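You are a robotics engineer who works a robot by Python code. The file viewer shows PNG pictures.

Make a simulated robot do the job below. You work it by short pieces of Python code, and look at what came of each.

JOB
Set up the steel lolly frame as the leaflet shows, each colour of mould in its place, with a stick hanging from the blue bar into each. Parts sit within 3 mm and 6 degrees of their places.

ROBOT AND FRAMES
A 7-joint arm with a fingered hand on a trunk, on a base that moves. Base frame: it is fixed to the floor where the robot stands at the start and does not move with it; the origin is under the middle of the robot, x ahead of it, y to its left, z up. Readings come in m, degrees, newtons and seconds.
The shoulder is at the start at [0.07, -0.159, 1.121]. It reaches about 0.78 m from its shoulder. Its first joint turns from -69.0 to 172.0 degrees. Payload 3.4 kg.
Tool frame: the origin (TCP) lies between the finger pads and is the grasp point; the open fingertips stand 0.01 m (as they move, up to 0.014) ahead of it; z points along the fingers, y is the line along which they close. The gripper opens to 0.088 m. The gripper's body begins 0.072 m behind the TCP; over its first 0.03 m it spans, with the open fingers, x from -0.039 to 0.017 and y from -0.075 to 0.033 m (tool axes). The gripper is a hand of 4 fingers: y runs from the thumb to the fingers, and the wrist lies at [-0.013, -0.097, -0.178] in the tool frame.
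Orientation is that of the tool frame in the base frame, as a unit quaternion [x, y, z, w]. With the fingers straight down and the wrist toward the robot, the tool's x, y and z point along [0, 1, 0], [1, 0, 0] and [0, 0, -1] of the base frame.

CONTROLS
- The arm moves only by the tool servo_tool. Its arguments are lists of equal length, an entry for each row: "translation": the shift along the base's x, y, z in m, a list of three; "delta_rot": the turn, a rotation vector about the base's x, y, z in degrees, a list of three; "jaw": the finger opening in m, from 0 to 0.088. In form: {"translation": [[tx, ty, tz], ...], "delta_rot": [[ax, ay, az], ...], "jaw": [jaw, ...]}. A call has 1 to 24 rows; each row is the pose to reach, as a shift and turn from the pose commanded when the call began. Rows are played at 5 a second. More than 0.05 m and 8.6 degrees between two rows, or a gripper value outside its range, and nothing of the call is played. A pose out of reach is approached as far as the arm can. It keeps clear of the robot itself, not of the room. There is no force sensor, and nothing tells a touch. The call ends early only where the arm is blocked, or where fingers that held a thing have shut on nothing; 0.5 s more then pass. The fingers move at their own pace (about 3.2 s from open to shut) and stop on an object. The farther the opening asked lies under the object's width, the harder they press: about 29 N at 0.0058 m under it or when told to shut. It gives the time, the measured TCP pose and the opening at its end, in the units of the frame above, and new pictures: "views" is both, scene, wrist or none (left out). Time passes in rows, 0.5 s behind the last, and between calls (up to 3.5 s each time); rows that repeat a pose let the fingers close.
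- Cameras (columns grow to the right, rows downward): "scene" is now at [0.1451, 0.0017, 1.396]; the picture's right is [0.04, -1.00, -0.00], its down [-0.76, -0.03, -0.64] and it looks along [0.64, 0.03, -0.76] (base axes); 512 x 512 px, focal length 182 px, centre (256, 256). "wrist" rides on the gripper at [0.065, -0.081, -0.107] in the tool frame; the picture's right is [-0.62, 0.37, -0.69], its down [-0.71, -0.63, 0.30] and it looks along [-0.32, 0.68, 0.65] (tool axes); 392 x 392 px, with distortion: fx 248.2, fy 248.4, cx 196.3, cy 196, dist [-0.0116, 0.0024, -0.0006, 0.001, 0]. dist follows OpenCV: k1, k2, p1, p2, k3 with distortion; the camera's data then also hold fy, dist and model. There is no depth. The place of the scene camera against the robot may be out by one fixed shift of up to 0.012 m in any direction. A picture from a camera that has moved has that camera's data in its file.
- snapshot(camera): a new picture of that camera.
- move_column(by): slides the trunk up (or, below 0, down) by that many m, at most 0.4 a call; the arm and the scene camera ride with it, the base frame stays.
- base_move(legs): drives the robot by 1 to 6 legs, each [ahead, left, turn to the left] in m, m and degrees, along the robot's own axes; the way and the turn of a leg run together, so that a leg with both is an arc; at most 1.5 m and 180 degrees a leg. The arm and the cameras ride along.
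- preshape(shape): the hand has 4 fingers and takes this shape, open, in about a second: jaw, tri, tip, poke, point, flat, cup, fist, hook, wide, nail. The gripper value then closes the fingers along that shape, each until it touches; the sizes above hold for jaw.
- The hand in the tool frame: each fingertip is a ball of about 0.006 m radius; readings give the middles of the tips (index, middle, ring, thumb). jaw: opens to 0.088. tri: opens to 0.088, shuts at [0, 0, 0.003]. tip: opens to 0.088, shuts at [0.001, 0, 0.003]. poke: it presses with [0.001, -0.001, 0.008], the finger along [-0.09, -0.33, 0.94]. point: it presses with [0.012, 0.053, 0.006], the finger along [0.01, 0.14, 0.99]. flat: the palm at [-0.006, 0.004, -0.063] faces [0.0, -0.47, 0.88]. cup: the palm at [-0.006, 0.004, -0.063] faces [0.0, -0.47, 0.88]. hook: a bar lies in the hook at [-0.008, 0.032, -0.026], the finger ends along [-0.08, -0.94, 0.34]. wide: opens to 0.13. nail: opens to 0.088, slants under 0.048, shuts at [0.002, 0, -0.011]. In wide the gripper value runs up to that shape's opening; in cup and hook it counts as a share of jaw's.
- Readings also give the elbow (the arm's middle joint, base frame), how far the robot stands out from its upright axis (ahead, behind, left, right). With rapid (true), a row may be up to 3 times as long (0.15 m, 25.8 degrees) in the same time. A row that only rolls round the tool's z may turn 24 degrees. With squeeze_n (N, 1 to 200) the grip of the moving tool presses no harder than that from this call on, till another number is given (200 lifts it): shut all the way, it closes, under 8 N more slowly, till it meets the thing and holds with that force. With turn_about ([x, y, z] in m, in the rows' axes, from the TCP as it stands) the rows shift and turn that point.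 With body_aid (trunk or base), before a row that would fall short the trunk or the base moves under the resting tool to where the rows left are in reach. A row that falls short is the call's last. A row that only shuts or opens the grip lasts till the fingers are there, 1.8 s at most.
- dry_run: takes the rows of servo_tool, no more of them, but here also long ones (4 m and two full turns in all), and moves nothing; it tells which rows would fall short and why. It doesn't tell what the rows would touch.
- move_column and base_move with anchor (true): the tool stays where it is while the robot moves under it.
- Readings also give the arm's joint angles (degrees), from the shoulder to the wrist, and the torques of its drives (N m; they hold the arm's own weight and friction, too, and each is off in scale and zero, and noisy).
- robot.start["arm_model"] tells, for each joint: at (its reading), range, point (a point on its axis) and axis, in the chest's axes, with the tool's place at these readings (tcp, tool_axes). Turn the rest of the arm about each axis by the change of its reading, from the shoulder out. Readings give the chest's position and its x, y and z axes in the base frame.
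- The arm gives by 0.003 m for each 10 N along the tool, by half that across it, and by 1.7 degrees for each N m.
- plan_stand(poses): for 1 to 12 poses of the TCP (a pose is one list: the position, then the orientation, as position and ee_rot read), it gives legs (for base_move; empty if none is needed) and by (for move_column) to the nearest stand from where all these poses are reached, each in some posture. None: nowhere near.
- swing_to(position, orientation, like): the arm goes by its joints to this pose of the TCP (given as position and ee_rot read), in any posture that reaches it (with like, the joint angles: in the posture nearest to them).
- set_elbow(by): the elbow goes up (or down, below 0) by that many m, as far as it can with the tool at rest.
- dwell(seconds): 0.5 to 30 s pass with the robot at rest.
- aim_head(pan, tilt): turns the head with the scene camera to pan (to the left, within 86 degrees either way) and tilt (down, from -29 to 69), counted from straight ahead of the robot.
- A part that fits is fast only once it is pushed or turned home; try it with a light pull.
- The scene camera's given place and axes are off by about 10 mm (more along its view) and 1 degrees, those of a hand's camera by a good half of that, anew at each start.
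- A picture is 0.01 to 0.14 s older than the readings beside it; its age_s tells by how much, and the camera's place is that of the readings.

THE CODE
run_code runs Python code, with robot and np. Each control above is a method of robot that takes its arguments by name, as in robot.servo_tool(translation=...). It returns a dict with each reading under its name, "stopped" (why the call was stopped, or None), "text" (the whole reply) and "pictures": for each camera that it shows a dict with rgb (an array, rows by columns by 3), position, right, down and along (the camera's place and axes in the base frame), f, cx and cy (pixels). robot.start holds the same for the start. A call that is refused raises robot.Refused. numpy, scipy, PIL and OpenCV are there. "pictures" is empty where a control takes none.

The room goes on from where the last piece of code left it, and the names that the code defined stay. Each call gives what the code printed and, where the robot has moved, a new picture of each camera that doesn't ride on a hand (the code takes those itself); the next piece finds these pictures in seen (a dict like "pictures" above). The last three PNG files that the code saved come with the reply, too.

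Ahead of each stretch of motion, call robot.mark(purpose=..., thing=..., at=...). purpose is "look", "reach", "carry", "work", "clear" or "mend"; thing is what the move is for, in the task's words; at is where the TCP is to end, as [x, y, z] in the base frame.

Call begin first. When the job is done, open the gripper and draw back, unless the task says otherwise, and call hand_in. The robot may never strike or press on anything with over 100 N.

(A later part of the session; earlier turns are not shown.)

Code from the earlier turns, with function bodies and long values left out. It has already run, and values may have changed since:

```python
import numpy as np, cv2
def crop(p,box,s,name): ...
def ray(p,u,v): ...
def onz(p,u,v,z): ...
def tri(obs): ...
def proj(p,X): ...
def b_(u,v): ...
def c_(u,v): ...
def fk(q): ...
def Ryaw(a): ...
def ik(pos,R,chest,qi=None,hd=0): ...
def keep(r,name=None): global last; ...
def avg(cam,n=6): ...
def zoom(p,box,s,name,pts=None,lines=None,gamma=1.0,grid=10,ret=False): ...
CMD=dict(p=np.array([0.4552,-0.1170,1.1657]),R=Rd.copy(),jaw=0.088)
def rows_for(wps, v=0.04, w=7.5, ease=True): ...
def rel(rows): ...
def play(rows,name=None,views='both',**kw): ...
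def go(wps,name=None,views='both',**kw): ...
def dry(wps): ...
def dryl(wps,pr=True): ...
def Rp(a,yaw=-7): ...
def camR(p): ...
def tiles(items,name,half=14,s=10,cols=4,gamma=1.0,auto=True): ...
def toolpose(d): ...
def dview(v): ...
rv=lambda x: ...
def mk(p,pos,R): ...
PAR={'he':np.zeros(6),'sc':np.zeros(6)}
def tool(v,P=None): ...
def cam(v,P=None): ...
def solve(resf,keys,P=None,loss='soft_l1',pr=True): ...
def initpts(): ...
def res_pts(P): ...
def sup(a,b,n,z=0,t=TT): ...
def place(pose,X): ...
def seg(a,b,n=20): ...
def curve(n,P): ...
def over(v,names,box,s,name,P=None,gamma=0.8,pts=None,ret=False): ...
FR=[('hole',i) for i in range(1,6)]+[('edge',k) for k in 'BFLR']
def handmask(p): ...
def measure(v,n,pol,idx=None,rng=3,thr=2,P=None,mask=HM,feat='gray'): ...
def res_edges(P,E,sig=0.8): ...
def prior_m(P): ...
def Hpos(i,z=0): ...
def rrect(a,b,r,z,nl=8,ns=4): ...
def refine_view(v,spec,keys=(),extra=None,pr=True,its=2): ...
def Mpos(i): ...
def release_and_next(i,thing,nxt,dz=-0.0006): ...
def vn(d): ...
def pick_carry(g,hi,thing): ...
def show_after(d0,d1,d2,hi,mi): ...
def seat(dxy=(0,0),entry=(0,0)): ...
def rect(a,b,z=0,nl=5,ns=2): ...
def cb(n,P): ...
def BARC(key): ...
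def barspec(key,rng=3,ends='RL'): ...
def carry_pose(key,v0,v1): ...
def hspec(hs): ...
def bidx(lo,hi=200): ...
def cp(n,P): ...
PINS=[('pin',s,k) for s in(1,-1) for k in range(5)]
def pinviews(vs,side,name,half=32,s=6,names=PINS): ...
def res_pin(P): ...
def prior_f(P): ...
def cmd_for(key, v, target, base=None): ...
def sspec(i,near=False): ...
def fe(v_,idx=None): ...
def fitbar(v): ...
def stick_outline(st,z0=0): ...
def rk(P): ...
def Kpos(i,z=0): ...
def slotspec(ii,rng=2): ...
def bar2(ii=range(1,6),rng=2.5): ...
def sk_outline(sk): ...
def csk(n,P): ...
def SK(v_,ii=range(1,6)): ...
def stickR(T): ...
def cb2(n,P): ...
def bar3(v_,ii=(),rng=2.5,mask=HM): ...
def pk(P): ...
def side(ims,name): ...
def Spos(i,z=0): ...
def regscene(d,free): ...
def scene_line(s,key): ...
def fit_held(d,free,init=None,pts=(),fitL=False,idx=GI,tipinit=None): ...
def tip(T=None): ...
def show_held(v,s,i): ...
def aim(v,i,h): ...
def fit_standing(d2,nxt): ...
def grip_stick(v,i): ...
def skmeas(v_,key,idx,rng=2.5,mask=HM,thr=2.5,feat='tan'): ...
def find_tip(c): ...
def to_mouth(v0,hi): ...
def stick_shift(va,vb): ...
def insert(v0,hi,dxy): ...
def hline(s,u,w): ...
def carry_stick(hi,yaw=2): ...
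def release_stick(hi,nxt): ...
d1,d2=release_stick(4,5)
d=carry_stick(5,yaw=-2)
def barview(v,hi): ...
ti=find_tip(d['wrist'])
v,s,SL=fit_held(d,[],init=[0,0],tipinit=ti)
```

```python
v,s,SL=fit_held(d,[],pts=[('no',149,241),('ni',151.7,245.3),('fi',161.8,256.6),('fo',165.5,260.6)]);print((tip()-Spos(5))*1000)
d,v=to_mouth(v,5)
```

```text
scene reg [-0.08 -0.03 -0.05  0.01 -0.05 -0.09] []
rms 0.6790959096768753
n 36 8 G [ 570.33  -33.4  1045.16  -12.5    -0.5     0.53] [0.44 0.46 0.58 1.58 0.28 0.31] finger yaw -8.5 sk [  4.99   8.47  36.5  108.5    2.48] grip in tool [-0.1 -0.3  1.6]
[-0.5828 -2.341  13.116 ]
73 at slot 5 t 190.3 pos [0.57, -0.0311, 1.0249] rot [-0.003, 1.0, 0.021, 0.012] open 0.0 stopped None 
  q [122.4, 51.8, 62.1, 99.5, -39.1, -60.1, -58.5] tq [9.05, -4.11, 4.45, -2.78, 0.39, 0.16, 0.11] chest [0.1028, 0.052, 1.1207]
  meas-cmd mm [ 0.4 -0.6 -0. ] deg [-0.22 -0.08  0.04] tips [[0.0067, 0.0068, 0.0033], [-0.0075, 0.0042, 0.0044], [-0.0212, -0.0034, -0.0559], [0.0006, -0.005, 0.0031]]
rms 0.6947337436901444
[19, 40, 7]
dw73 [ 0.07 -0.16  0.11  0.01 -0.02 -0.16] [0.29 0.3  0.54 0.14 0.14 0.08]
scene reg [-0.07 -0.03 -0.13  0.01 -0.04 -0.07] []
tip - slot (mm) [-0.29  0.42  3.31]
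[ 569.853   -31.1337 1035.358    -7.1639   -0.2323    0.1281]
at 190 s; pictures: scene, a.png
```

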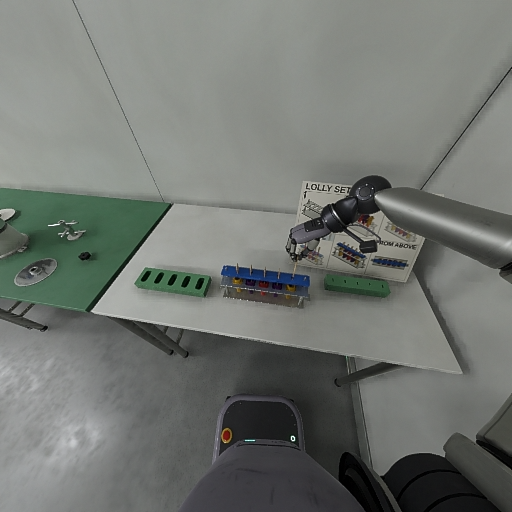

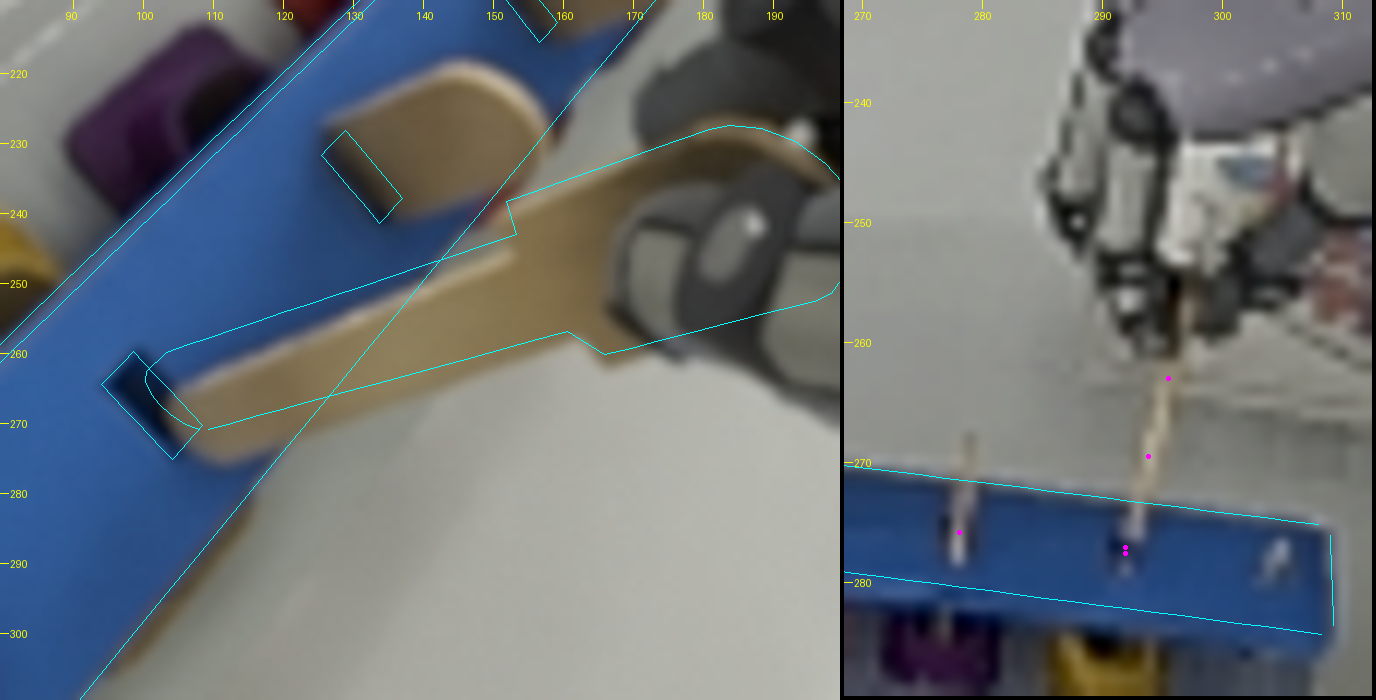

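```python
old=d['wrist'];d['wrist']=avg('wrist',3)
side([zoom(old,(85,215,205,300),6,None,gamma=0.7,ret=True),zoom(d['wrist'],(85,215,205,300),6,None,gamma=0.7,ret=True)],'c.png')
ti=find_tip(d['wrist']);print(ti)
v,s,SL=fit_held(d,[],init=[0,0],tipinit=ti)
show_held(v,s,5)
zoom(cam(v),(85,230,185,300),12,'b.png',gamma=0.7)
```

```text
[np.float64(106.0), np.float64(270.3909090909091)]
scene reg [-0.06 -0.03 -0.11  0.01 -0.04 -0.06] []
rms 0.7195882849246436
n 36 3 G [ 568.28  -32.03 1034.1   -11.55   -0.29   -3.2 ] [0.6  0.78 0.69 3.36 0.49 0.42] finger yaw -10.5 sk [  4.99   8.47  36.5  108.5    2.48] grip in tool [ 0.8 -1.2  2.8]
tip - slot (mm) [ 4.44 -0.58  2.21]
at 190 s; pictures: c.png, a.png, b.png
```

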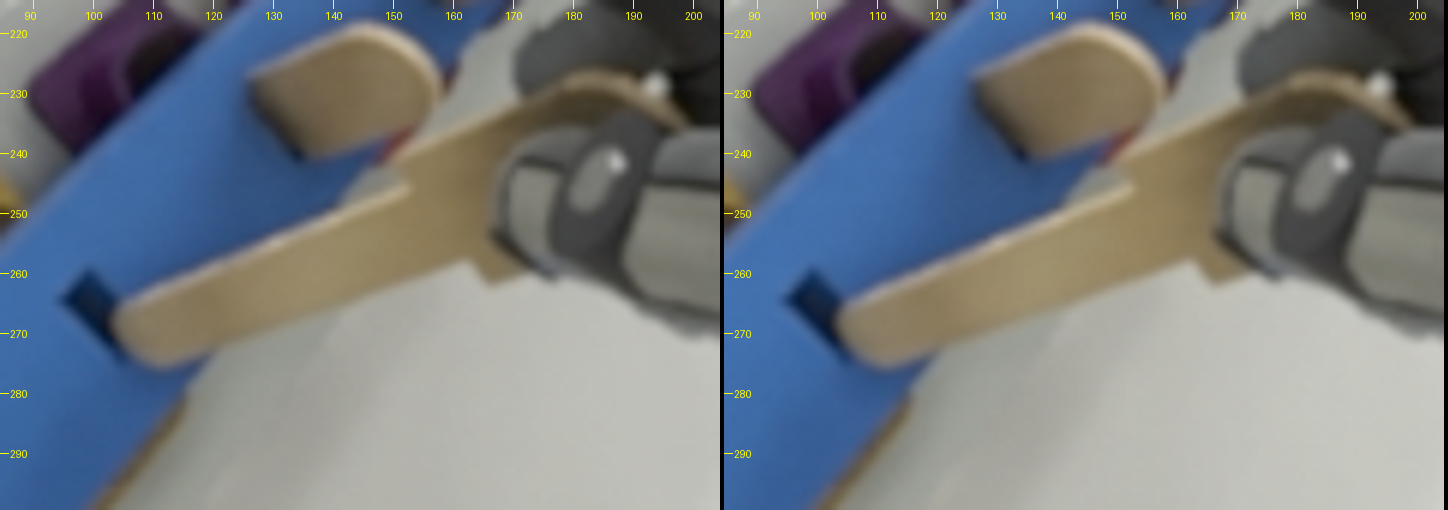

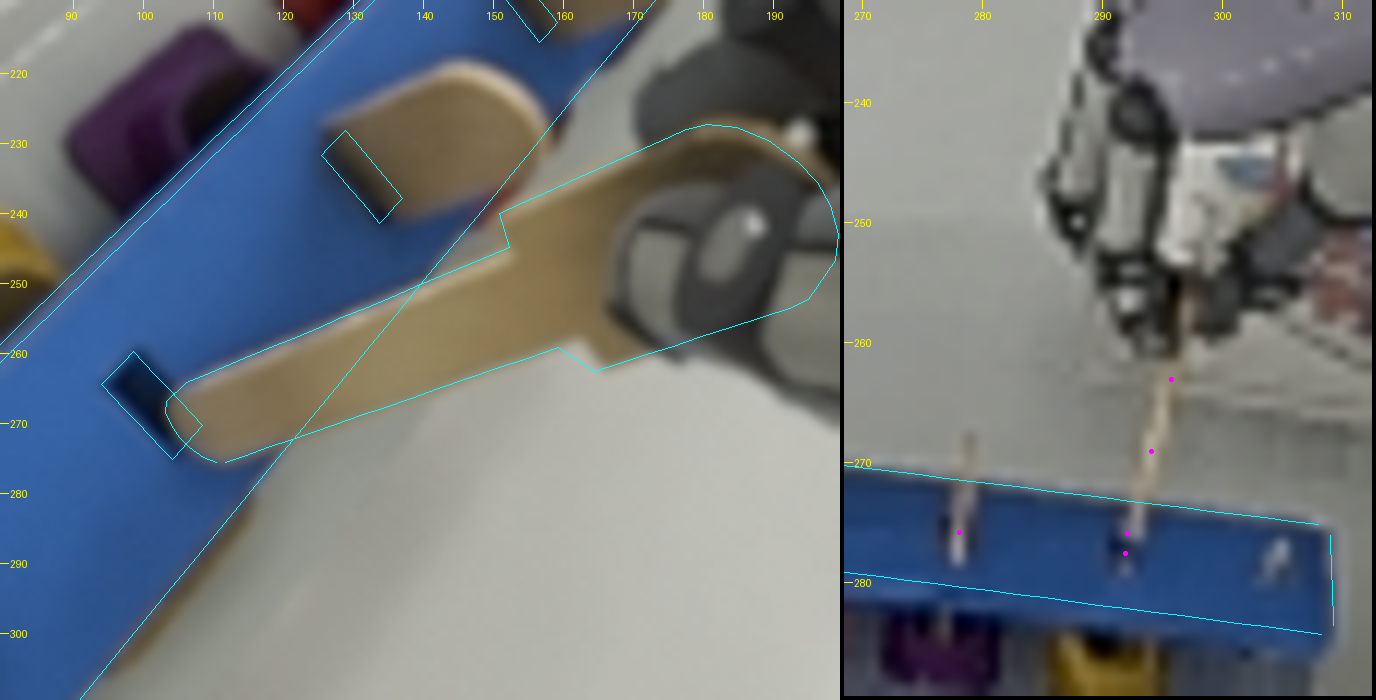

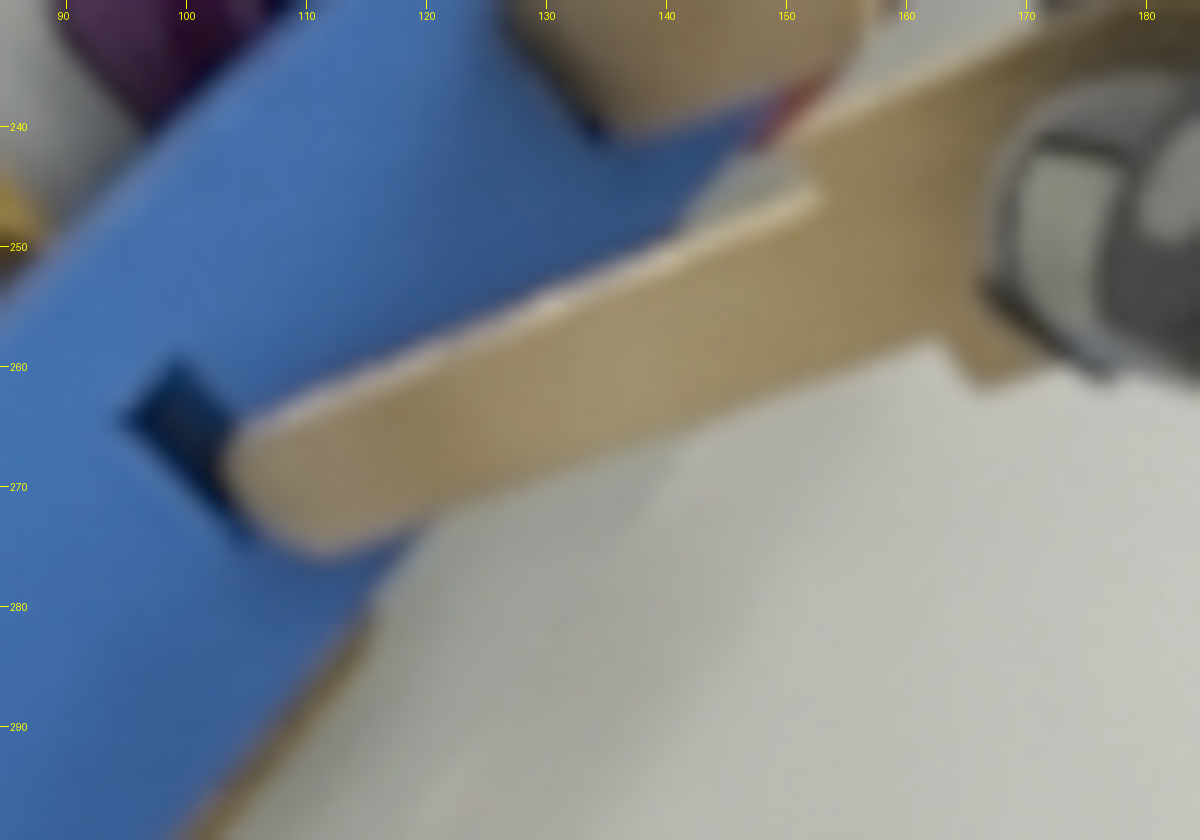

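```python
v,s,SL=fit_held(d,[],pts=[('no',150,242),('ni',152.8,246.7),('fi',162.5,257.7),('fo',166.3,262.2)]);print((tip()-Spos(5))*1000)
d,v=to_mouth(v,5)
```

```text
scene reg [-0.07 -0.02 -0.07  0.   -0.04 -0.07] []
rms 0.7596741309030675
n 36 3 G [ 569.2   -30.6  1035.12  -10.14   -1.23   -2.57] [0.48 0.62 0.72 1.68 0.32 0.29] finger yaw -10.5 sk [  4.99   8.47  36.5  108.5    2.48] grip in tool [0.  0.  1.9]
[ 4.1574 -0.9394  3.2044]
74 at slot 5 t 191.1 pos [0.5695, -0.031, 1.024] rot [-0.027, 0.999, 0.032, -0.009] open 0.0 stopped None 
  q [120.1, 50.5, 63.3, 95.8, -35.7, -64.0, -62.5] tq [10.22, -3.12, 4.22, -2.49, 0.4, 0.1, 0.1] chest [0.1028, 0.0522, 1.1207]
  meas-cmd mm [-0.3  0.6 -0.4] deg [-0.15 -0.33 -0.18] tips [[0.0067, 0.0068, 0.0033], [-0.0075, 0.0042, 0.0044], [-0.0212, -0.0034, -0.0559], [0.0006, -0.005, 0.0031]]
rms 0.5781379869395422
[17, 40, 8]
dw74 [ 0.71 -0.25  0.4   0.   -0.07 -0.18] [0.31 0.28 0.58 0.14 0.15 0.08]
scene reg [-0.08 -0.04 -0.14  0.01 -0.05 -0.06] []
tip - slot (mm) [0.87 0.56 2.59]
[ 570.3949  -31.4746 1034.6449   -7.2078    0.0222   -0.1981]
at 191 s; pictures: scene, a.png
```

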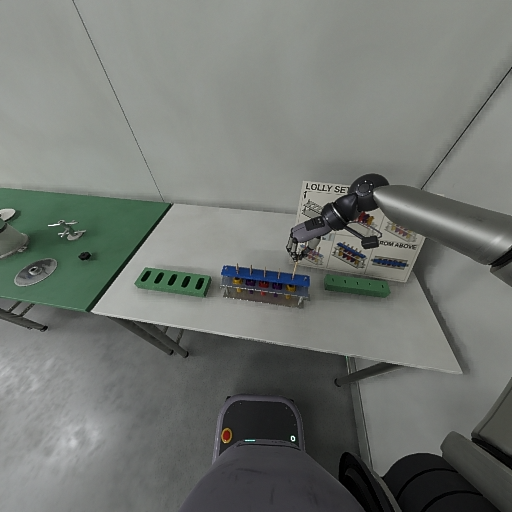

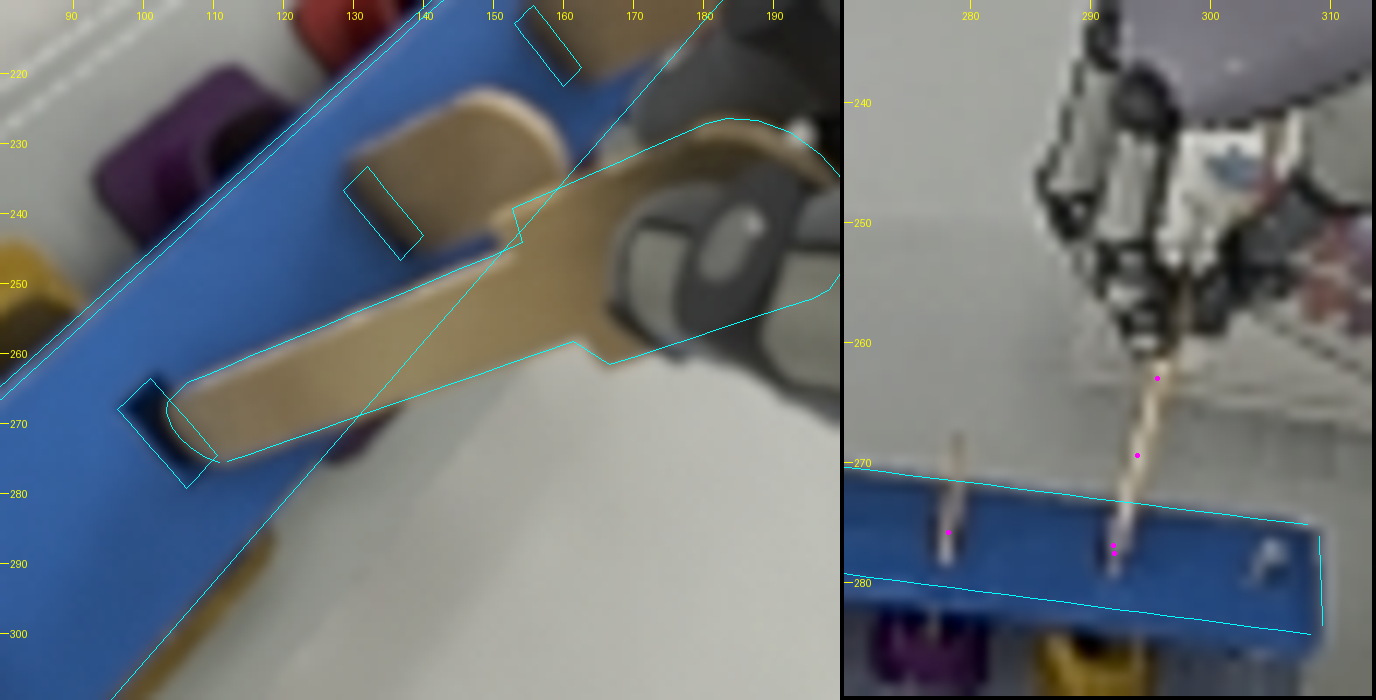

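```python
d=insert(v,5,(-0.0007,0.0))
```

```text
75 in slot t 192.8 pos [0.5692, -0.0308, 1.0083] rot [-0.027, 0.999, 0.032, -0.008] open 0.0 stopped None 
  q [118.9, 50.8, 62.4, 96.7, -36.4, -62.1, -63.4] tq [9.89, -3.76, 4.25, -2.18, 0.35, 0.27, 0.22] chest [0.1028, 0.0521, 1.1207]
  meas-cmd mm [ 0.1  0.8 -0.5] deg [-0.15 -0.45 -0.18] tips [[0.0067, 0.0068, 0.0033], [-0.0075, 0.0042, 0.0044], [-0.0212, -0.0034, -0.0559], [0.0006, -0.005, 0.0031]]
shift [0 0] 0.9318622946739197
76 stick down t 194.8 pos [0.5688, -0.032, 0.9503] rot [-0.027, 0.999, 0.032, -0.008] open 0.0 stopped None 
  q [113.3, 50.8, 59.5, 98.0, -38.2, -55.6, -67.6] tq [9.31, -2.79, 4.05, -2.01, 0.29, 0.2, 0.11] chest [0.1028, 0.0521, 1.1207]
  meas-cmd mm [-0.3 -0.4  0.5] deg [-0.15 -0.45 -0.18] tips [[0.0069, 0.0065, 0.0029], [-0.0075, 0.0042, 0.0044], [-0.0212, -0.0034, -0.0559], [0.0006, -0.005, 0.0031]]
at 195 s; pictures: scene, a.png, b.png
```

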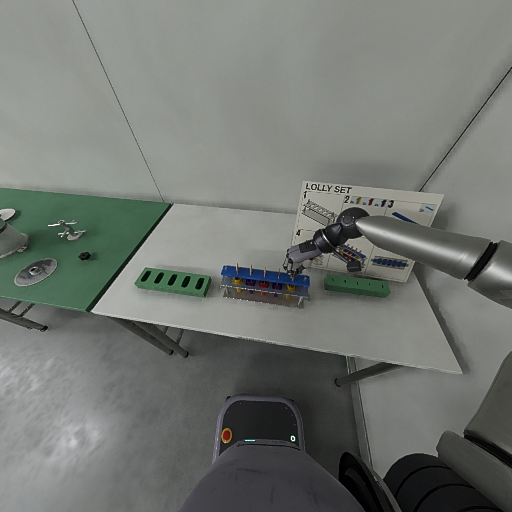

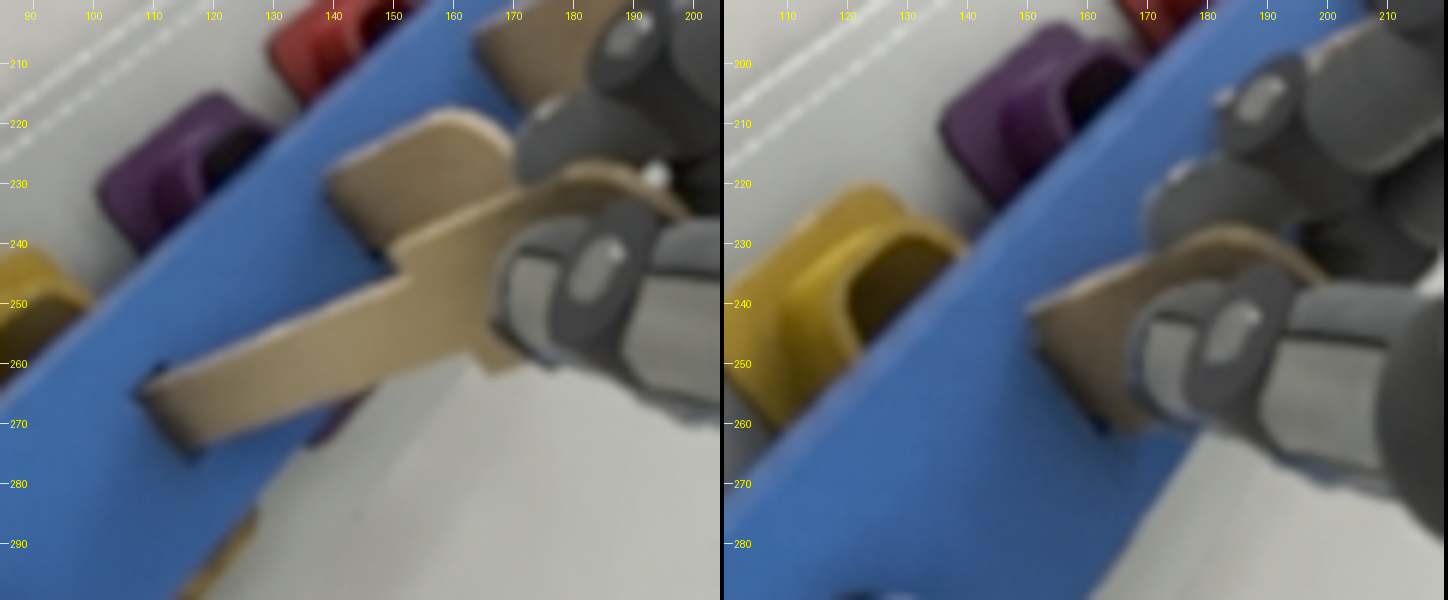

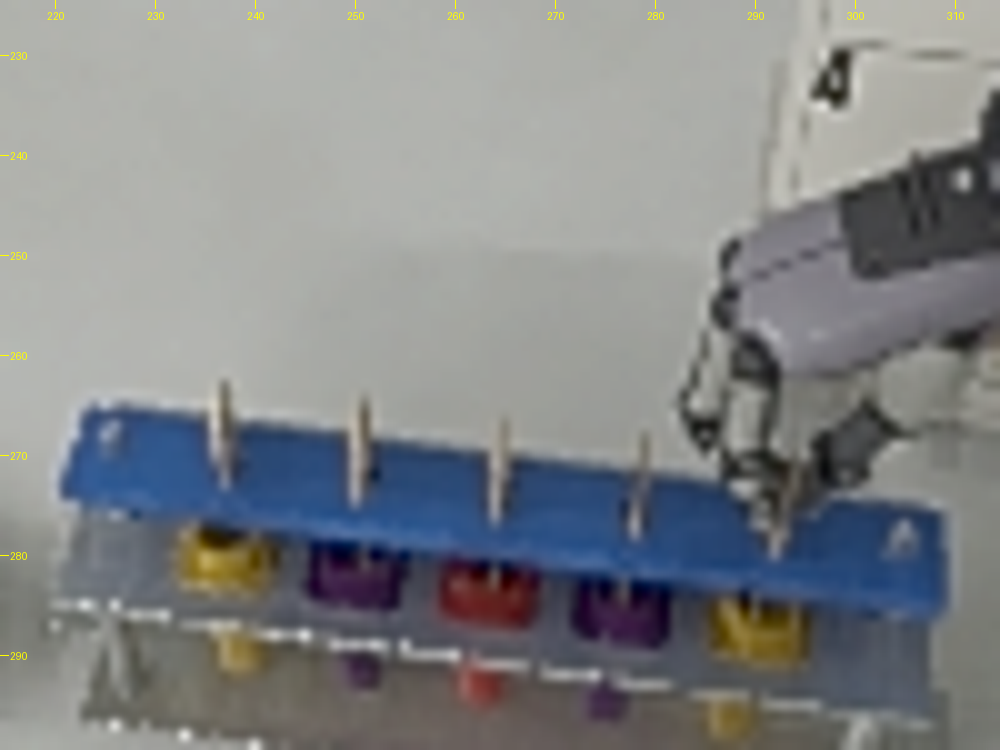

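```python
d1,_=release_stick(5,None)
e=np.array([0.47,-0.07,1.05])
robot.mark(purpose='clear',thing='lolly frame',at=list(e))
wp=[(CMD['p']+[-0.015,-0.005,0.03],None,0.03,0.03),(e,Ryaw(72),0.088,0.03)]
r=robot.dry_run(**rel(rows_for(wp)));assert r['text'].startswith('every'),r['text']
d=go(wp,'clear');v=barview(vn(d),5)
vs_=[vn(d1),v];
for i in range(1,6):
    k='U%d'%i;U0=np.r_[Spos(i,36.5)*1000,PAR['B'][3],0,0];PAR[k]=U0.copy();views=[v,{1:'w48',2:'w55',3:'w62',4:'w69',5:vn(d1)}[i]]
    for it in range(2):
        E=[skmeas(v,k,range(15,38),rng=2.5,mask=None),skmeas(views[1],k,list(range(15,20))+list(range(26,38)),rng=2.5,mask=None)]
        solve(lambda P:np.r_[res_edges(P,E),(P[k]-U0)/[5,5,5,6,6,6]],[k],pr=False)
    print(k,'off (mm, deg)',(PAR[k]-U0).round(1))
over(v,BARC('B')[:5]+FR[5:]+PINS+[('flg','S%d'%i) for i in range(1,6)],(40,120,300,392),4,'b.png')
zoom(cam(v),(40,120,300,392),4,'a.png',gamma=0.8)
zoom(d['scene'],(125,230,400,320),5,'c.png',gamma=0.7)
```

```text
77 stick released t 196.9 pos [0.5691, -0.0308, 0.9812] rot [-0.027, 0.999, 0.032, -0.008] open 0.0126 stopped None 
  q [115.3, 51.3, 62.5, 97.7, -38.4, -59.4, -64.4] tq [10.32, -3.39, 4.3, -2.18, 0.38, 0.12, 0.19] chest [0.1029, 0.0521, 1.1207]
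  meas-cmd mm [-0.   0.8 -0.6] deg [-0.15 -0.45 -0.18] tips [[0.007, 0.0128, 0.0036], [-0.0084, 0.0128, 0.0032], [-0.0215, -0.0062, -0.0463], [-0.0003, -0.014, 0.0024]]
rms 0.41954514447730956
[12, 40, 8]
dw77 [ 0.63  0.7   0.56  0.05 -0.04 -0.15] [0.24 0.23 0.56 0.15 0.15 0.08]
78 clear t 198.8 pos [0.469, -0.07, 1.0505] rot [0.157, 0.988, 0.0, 0.002] open 0.0825 stopped None 
  q [143.1, 74.7, 55.6, 127.9, -55.1, -61.7, -24.7] tq [6.25, -5.83, 3.69, -2.34, 0.18, 0.31, 0.22] chest [0.1037, 0.052, 1.1214]
  meas-cmd mm [-1.   0.   0.5] deg [-0.04 -0.23 -0.06] tips [[0.0076, 0.0491, 0.0033], [-0.0076, 0.0497, 0.003], [-0.0215, -0.0062, -0.0463], [0.0, -0.0496, 0.0014]]
rms 0.4235653252818583
[11, 26, 0]
dw78 [-0.11  0.01  0.07 -0.   -0.01  0.04] [0.47 0.6  0.54 0.14 0.13 0.12]
U1 off (mm, deg) [-1.3 -0.8  0.7  3.3 -2.7  5.6]
U2 off (mm, deg) [-0.7 -1.3  1.3 -0.3 -1.3  1.5]
U3 off (mm, deg) [ 0.1 -0.3 -0.8 -4.2  0.5  0.2]
U4 off (mm, deg) [ 0.2  0.5 -1.9  0.7  0.8 -0.8]
U5 off (mm, deg) [-1.4 -0.8  0.9 -0.  -0.2 -0.1]
at 199 s; pictures: scene, b.png, a.png, c.png
```

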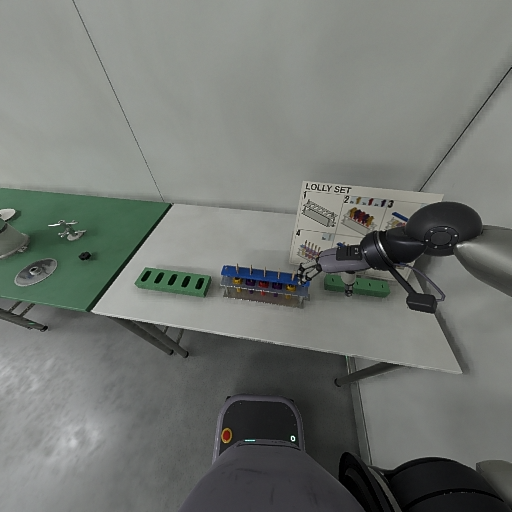

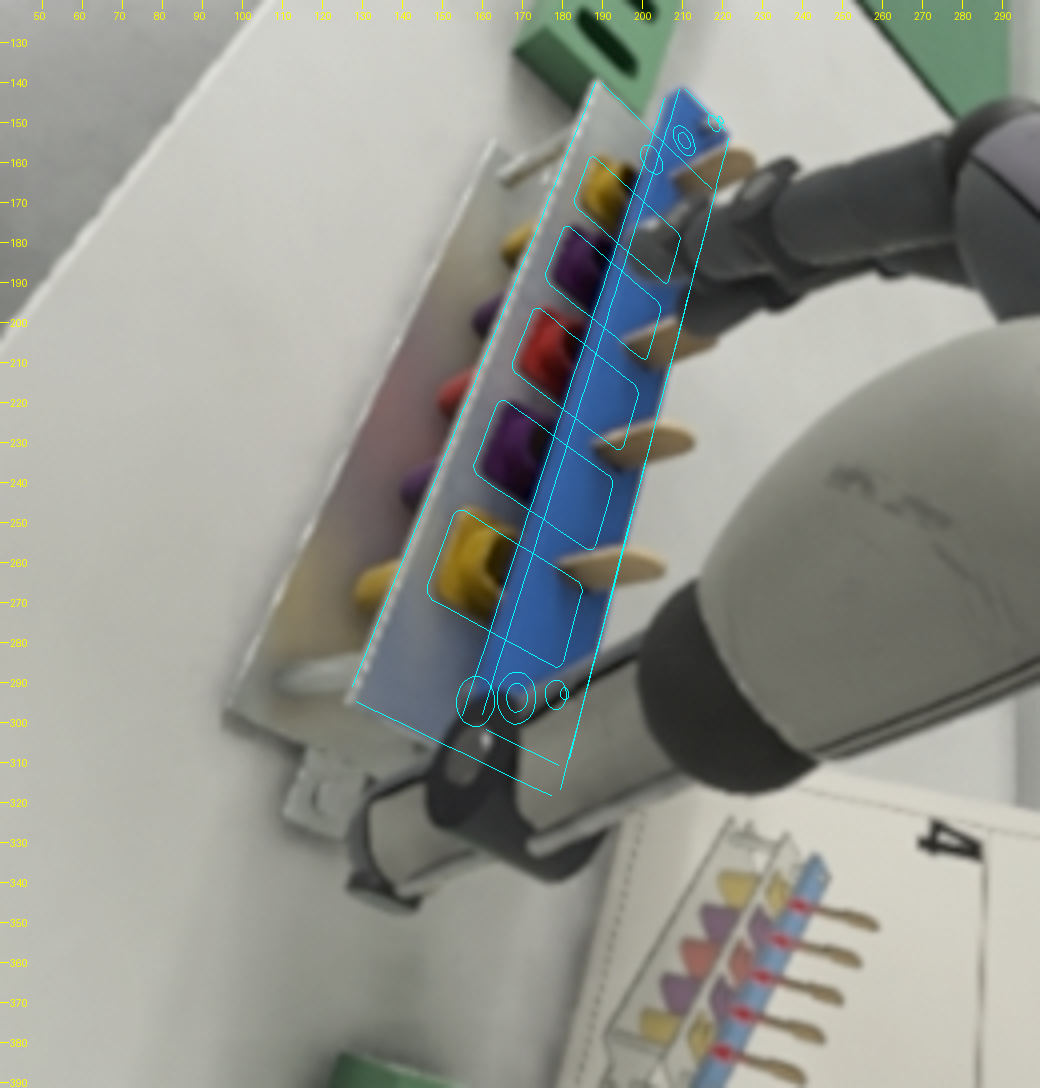

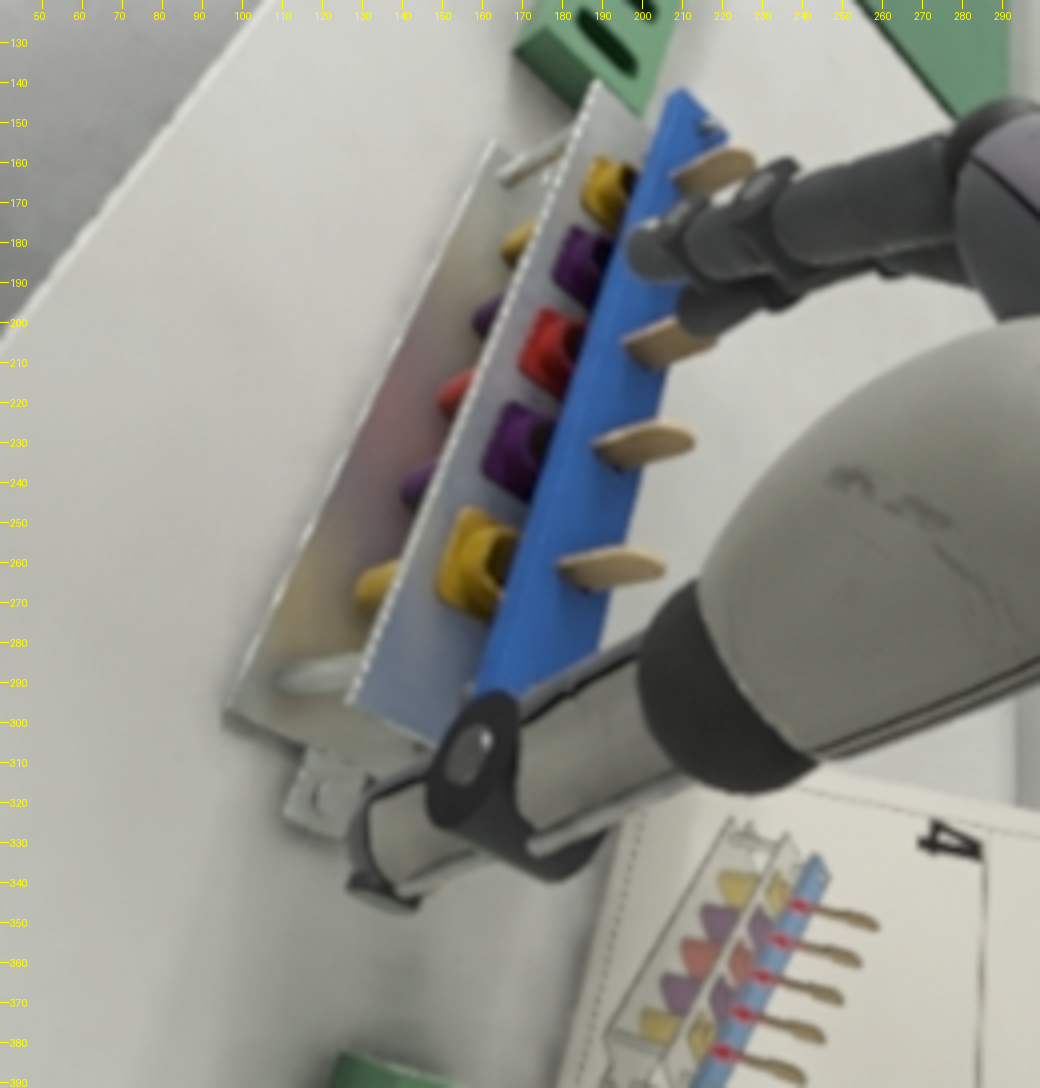

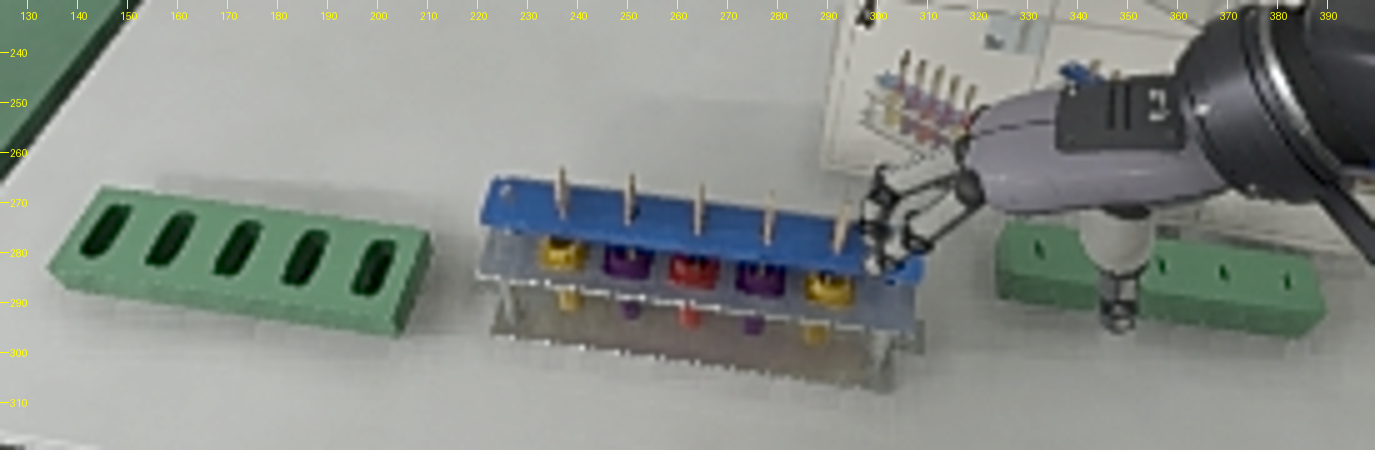

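```python
CV={1:['w51','w52','w58','w65'],2:['w58','w59','w65','w72'],3:['w65','w66','w72'],4:['w72','w73','w78'],5:['w78']}
for i in CV:
    k='U%d'%i;U0=np.r_[Spos(i,36.5)*1000,PAR['B'][3],0,0];PAR[k]=U0.copy()
    for it in range(2):
        E=[skmeas(v_,k,range(15,38),rng=2,mask=None) for v_ in CV[i]]+([skmeas('w77',k,list(range(15,19))+list(range(27,38)),rng=2,mask=None)] if i==5 else [])
        sd=solve(lambda P:np.r_[res_edges(P,E),(P[k]-U0)/[5,5,5,6,6,6]],[k],pr=False)
    print(k,'off (mm, deg)',(PAR[k]-U0).round(1),'sd',sd[k].round(1))
print('bar - frame',(PAR['B'][:4]-PAR['F']).round(2))
```

```text
U1 off (mm, deg) [-1.4 -0.9  1.  -0.3 -1.3  1.1] sd [0.6 0.7 0.9 1.9 2.4 1.9]
U2 off (mm, deg) [-0.1 -0.9  1.  -5.1 -2.4  2. ] sd [0.6 0.9 1.  2.8 3.  2. ]
U3 off (mm, deg) [-0.5 -0.7  0.4 -4.6 -1.8  1.3] sd [0.8 1.  1.3 2.6 3.  2.2]
U4 off (mm, deg) [-0.4  0.1 -0.  -0.7 -0.9  1.3] sd [0.7 0.8 1.  2.  2.3 2. ]
U5 off (mm, deg) [-1.5 -0.9  0.7 -0.3 -0.  -0.4] sd [0.7 0.6 0.8 1.8 1.8 1.8]
bar - frame [ 0.03 -0.01 29.4   0.11]
at 199 s; pictures: none, as the robot has not moved
```

Request:
hand_in()

```text
Handed in.
```

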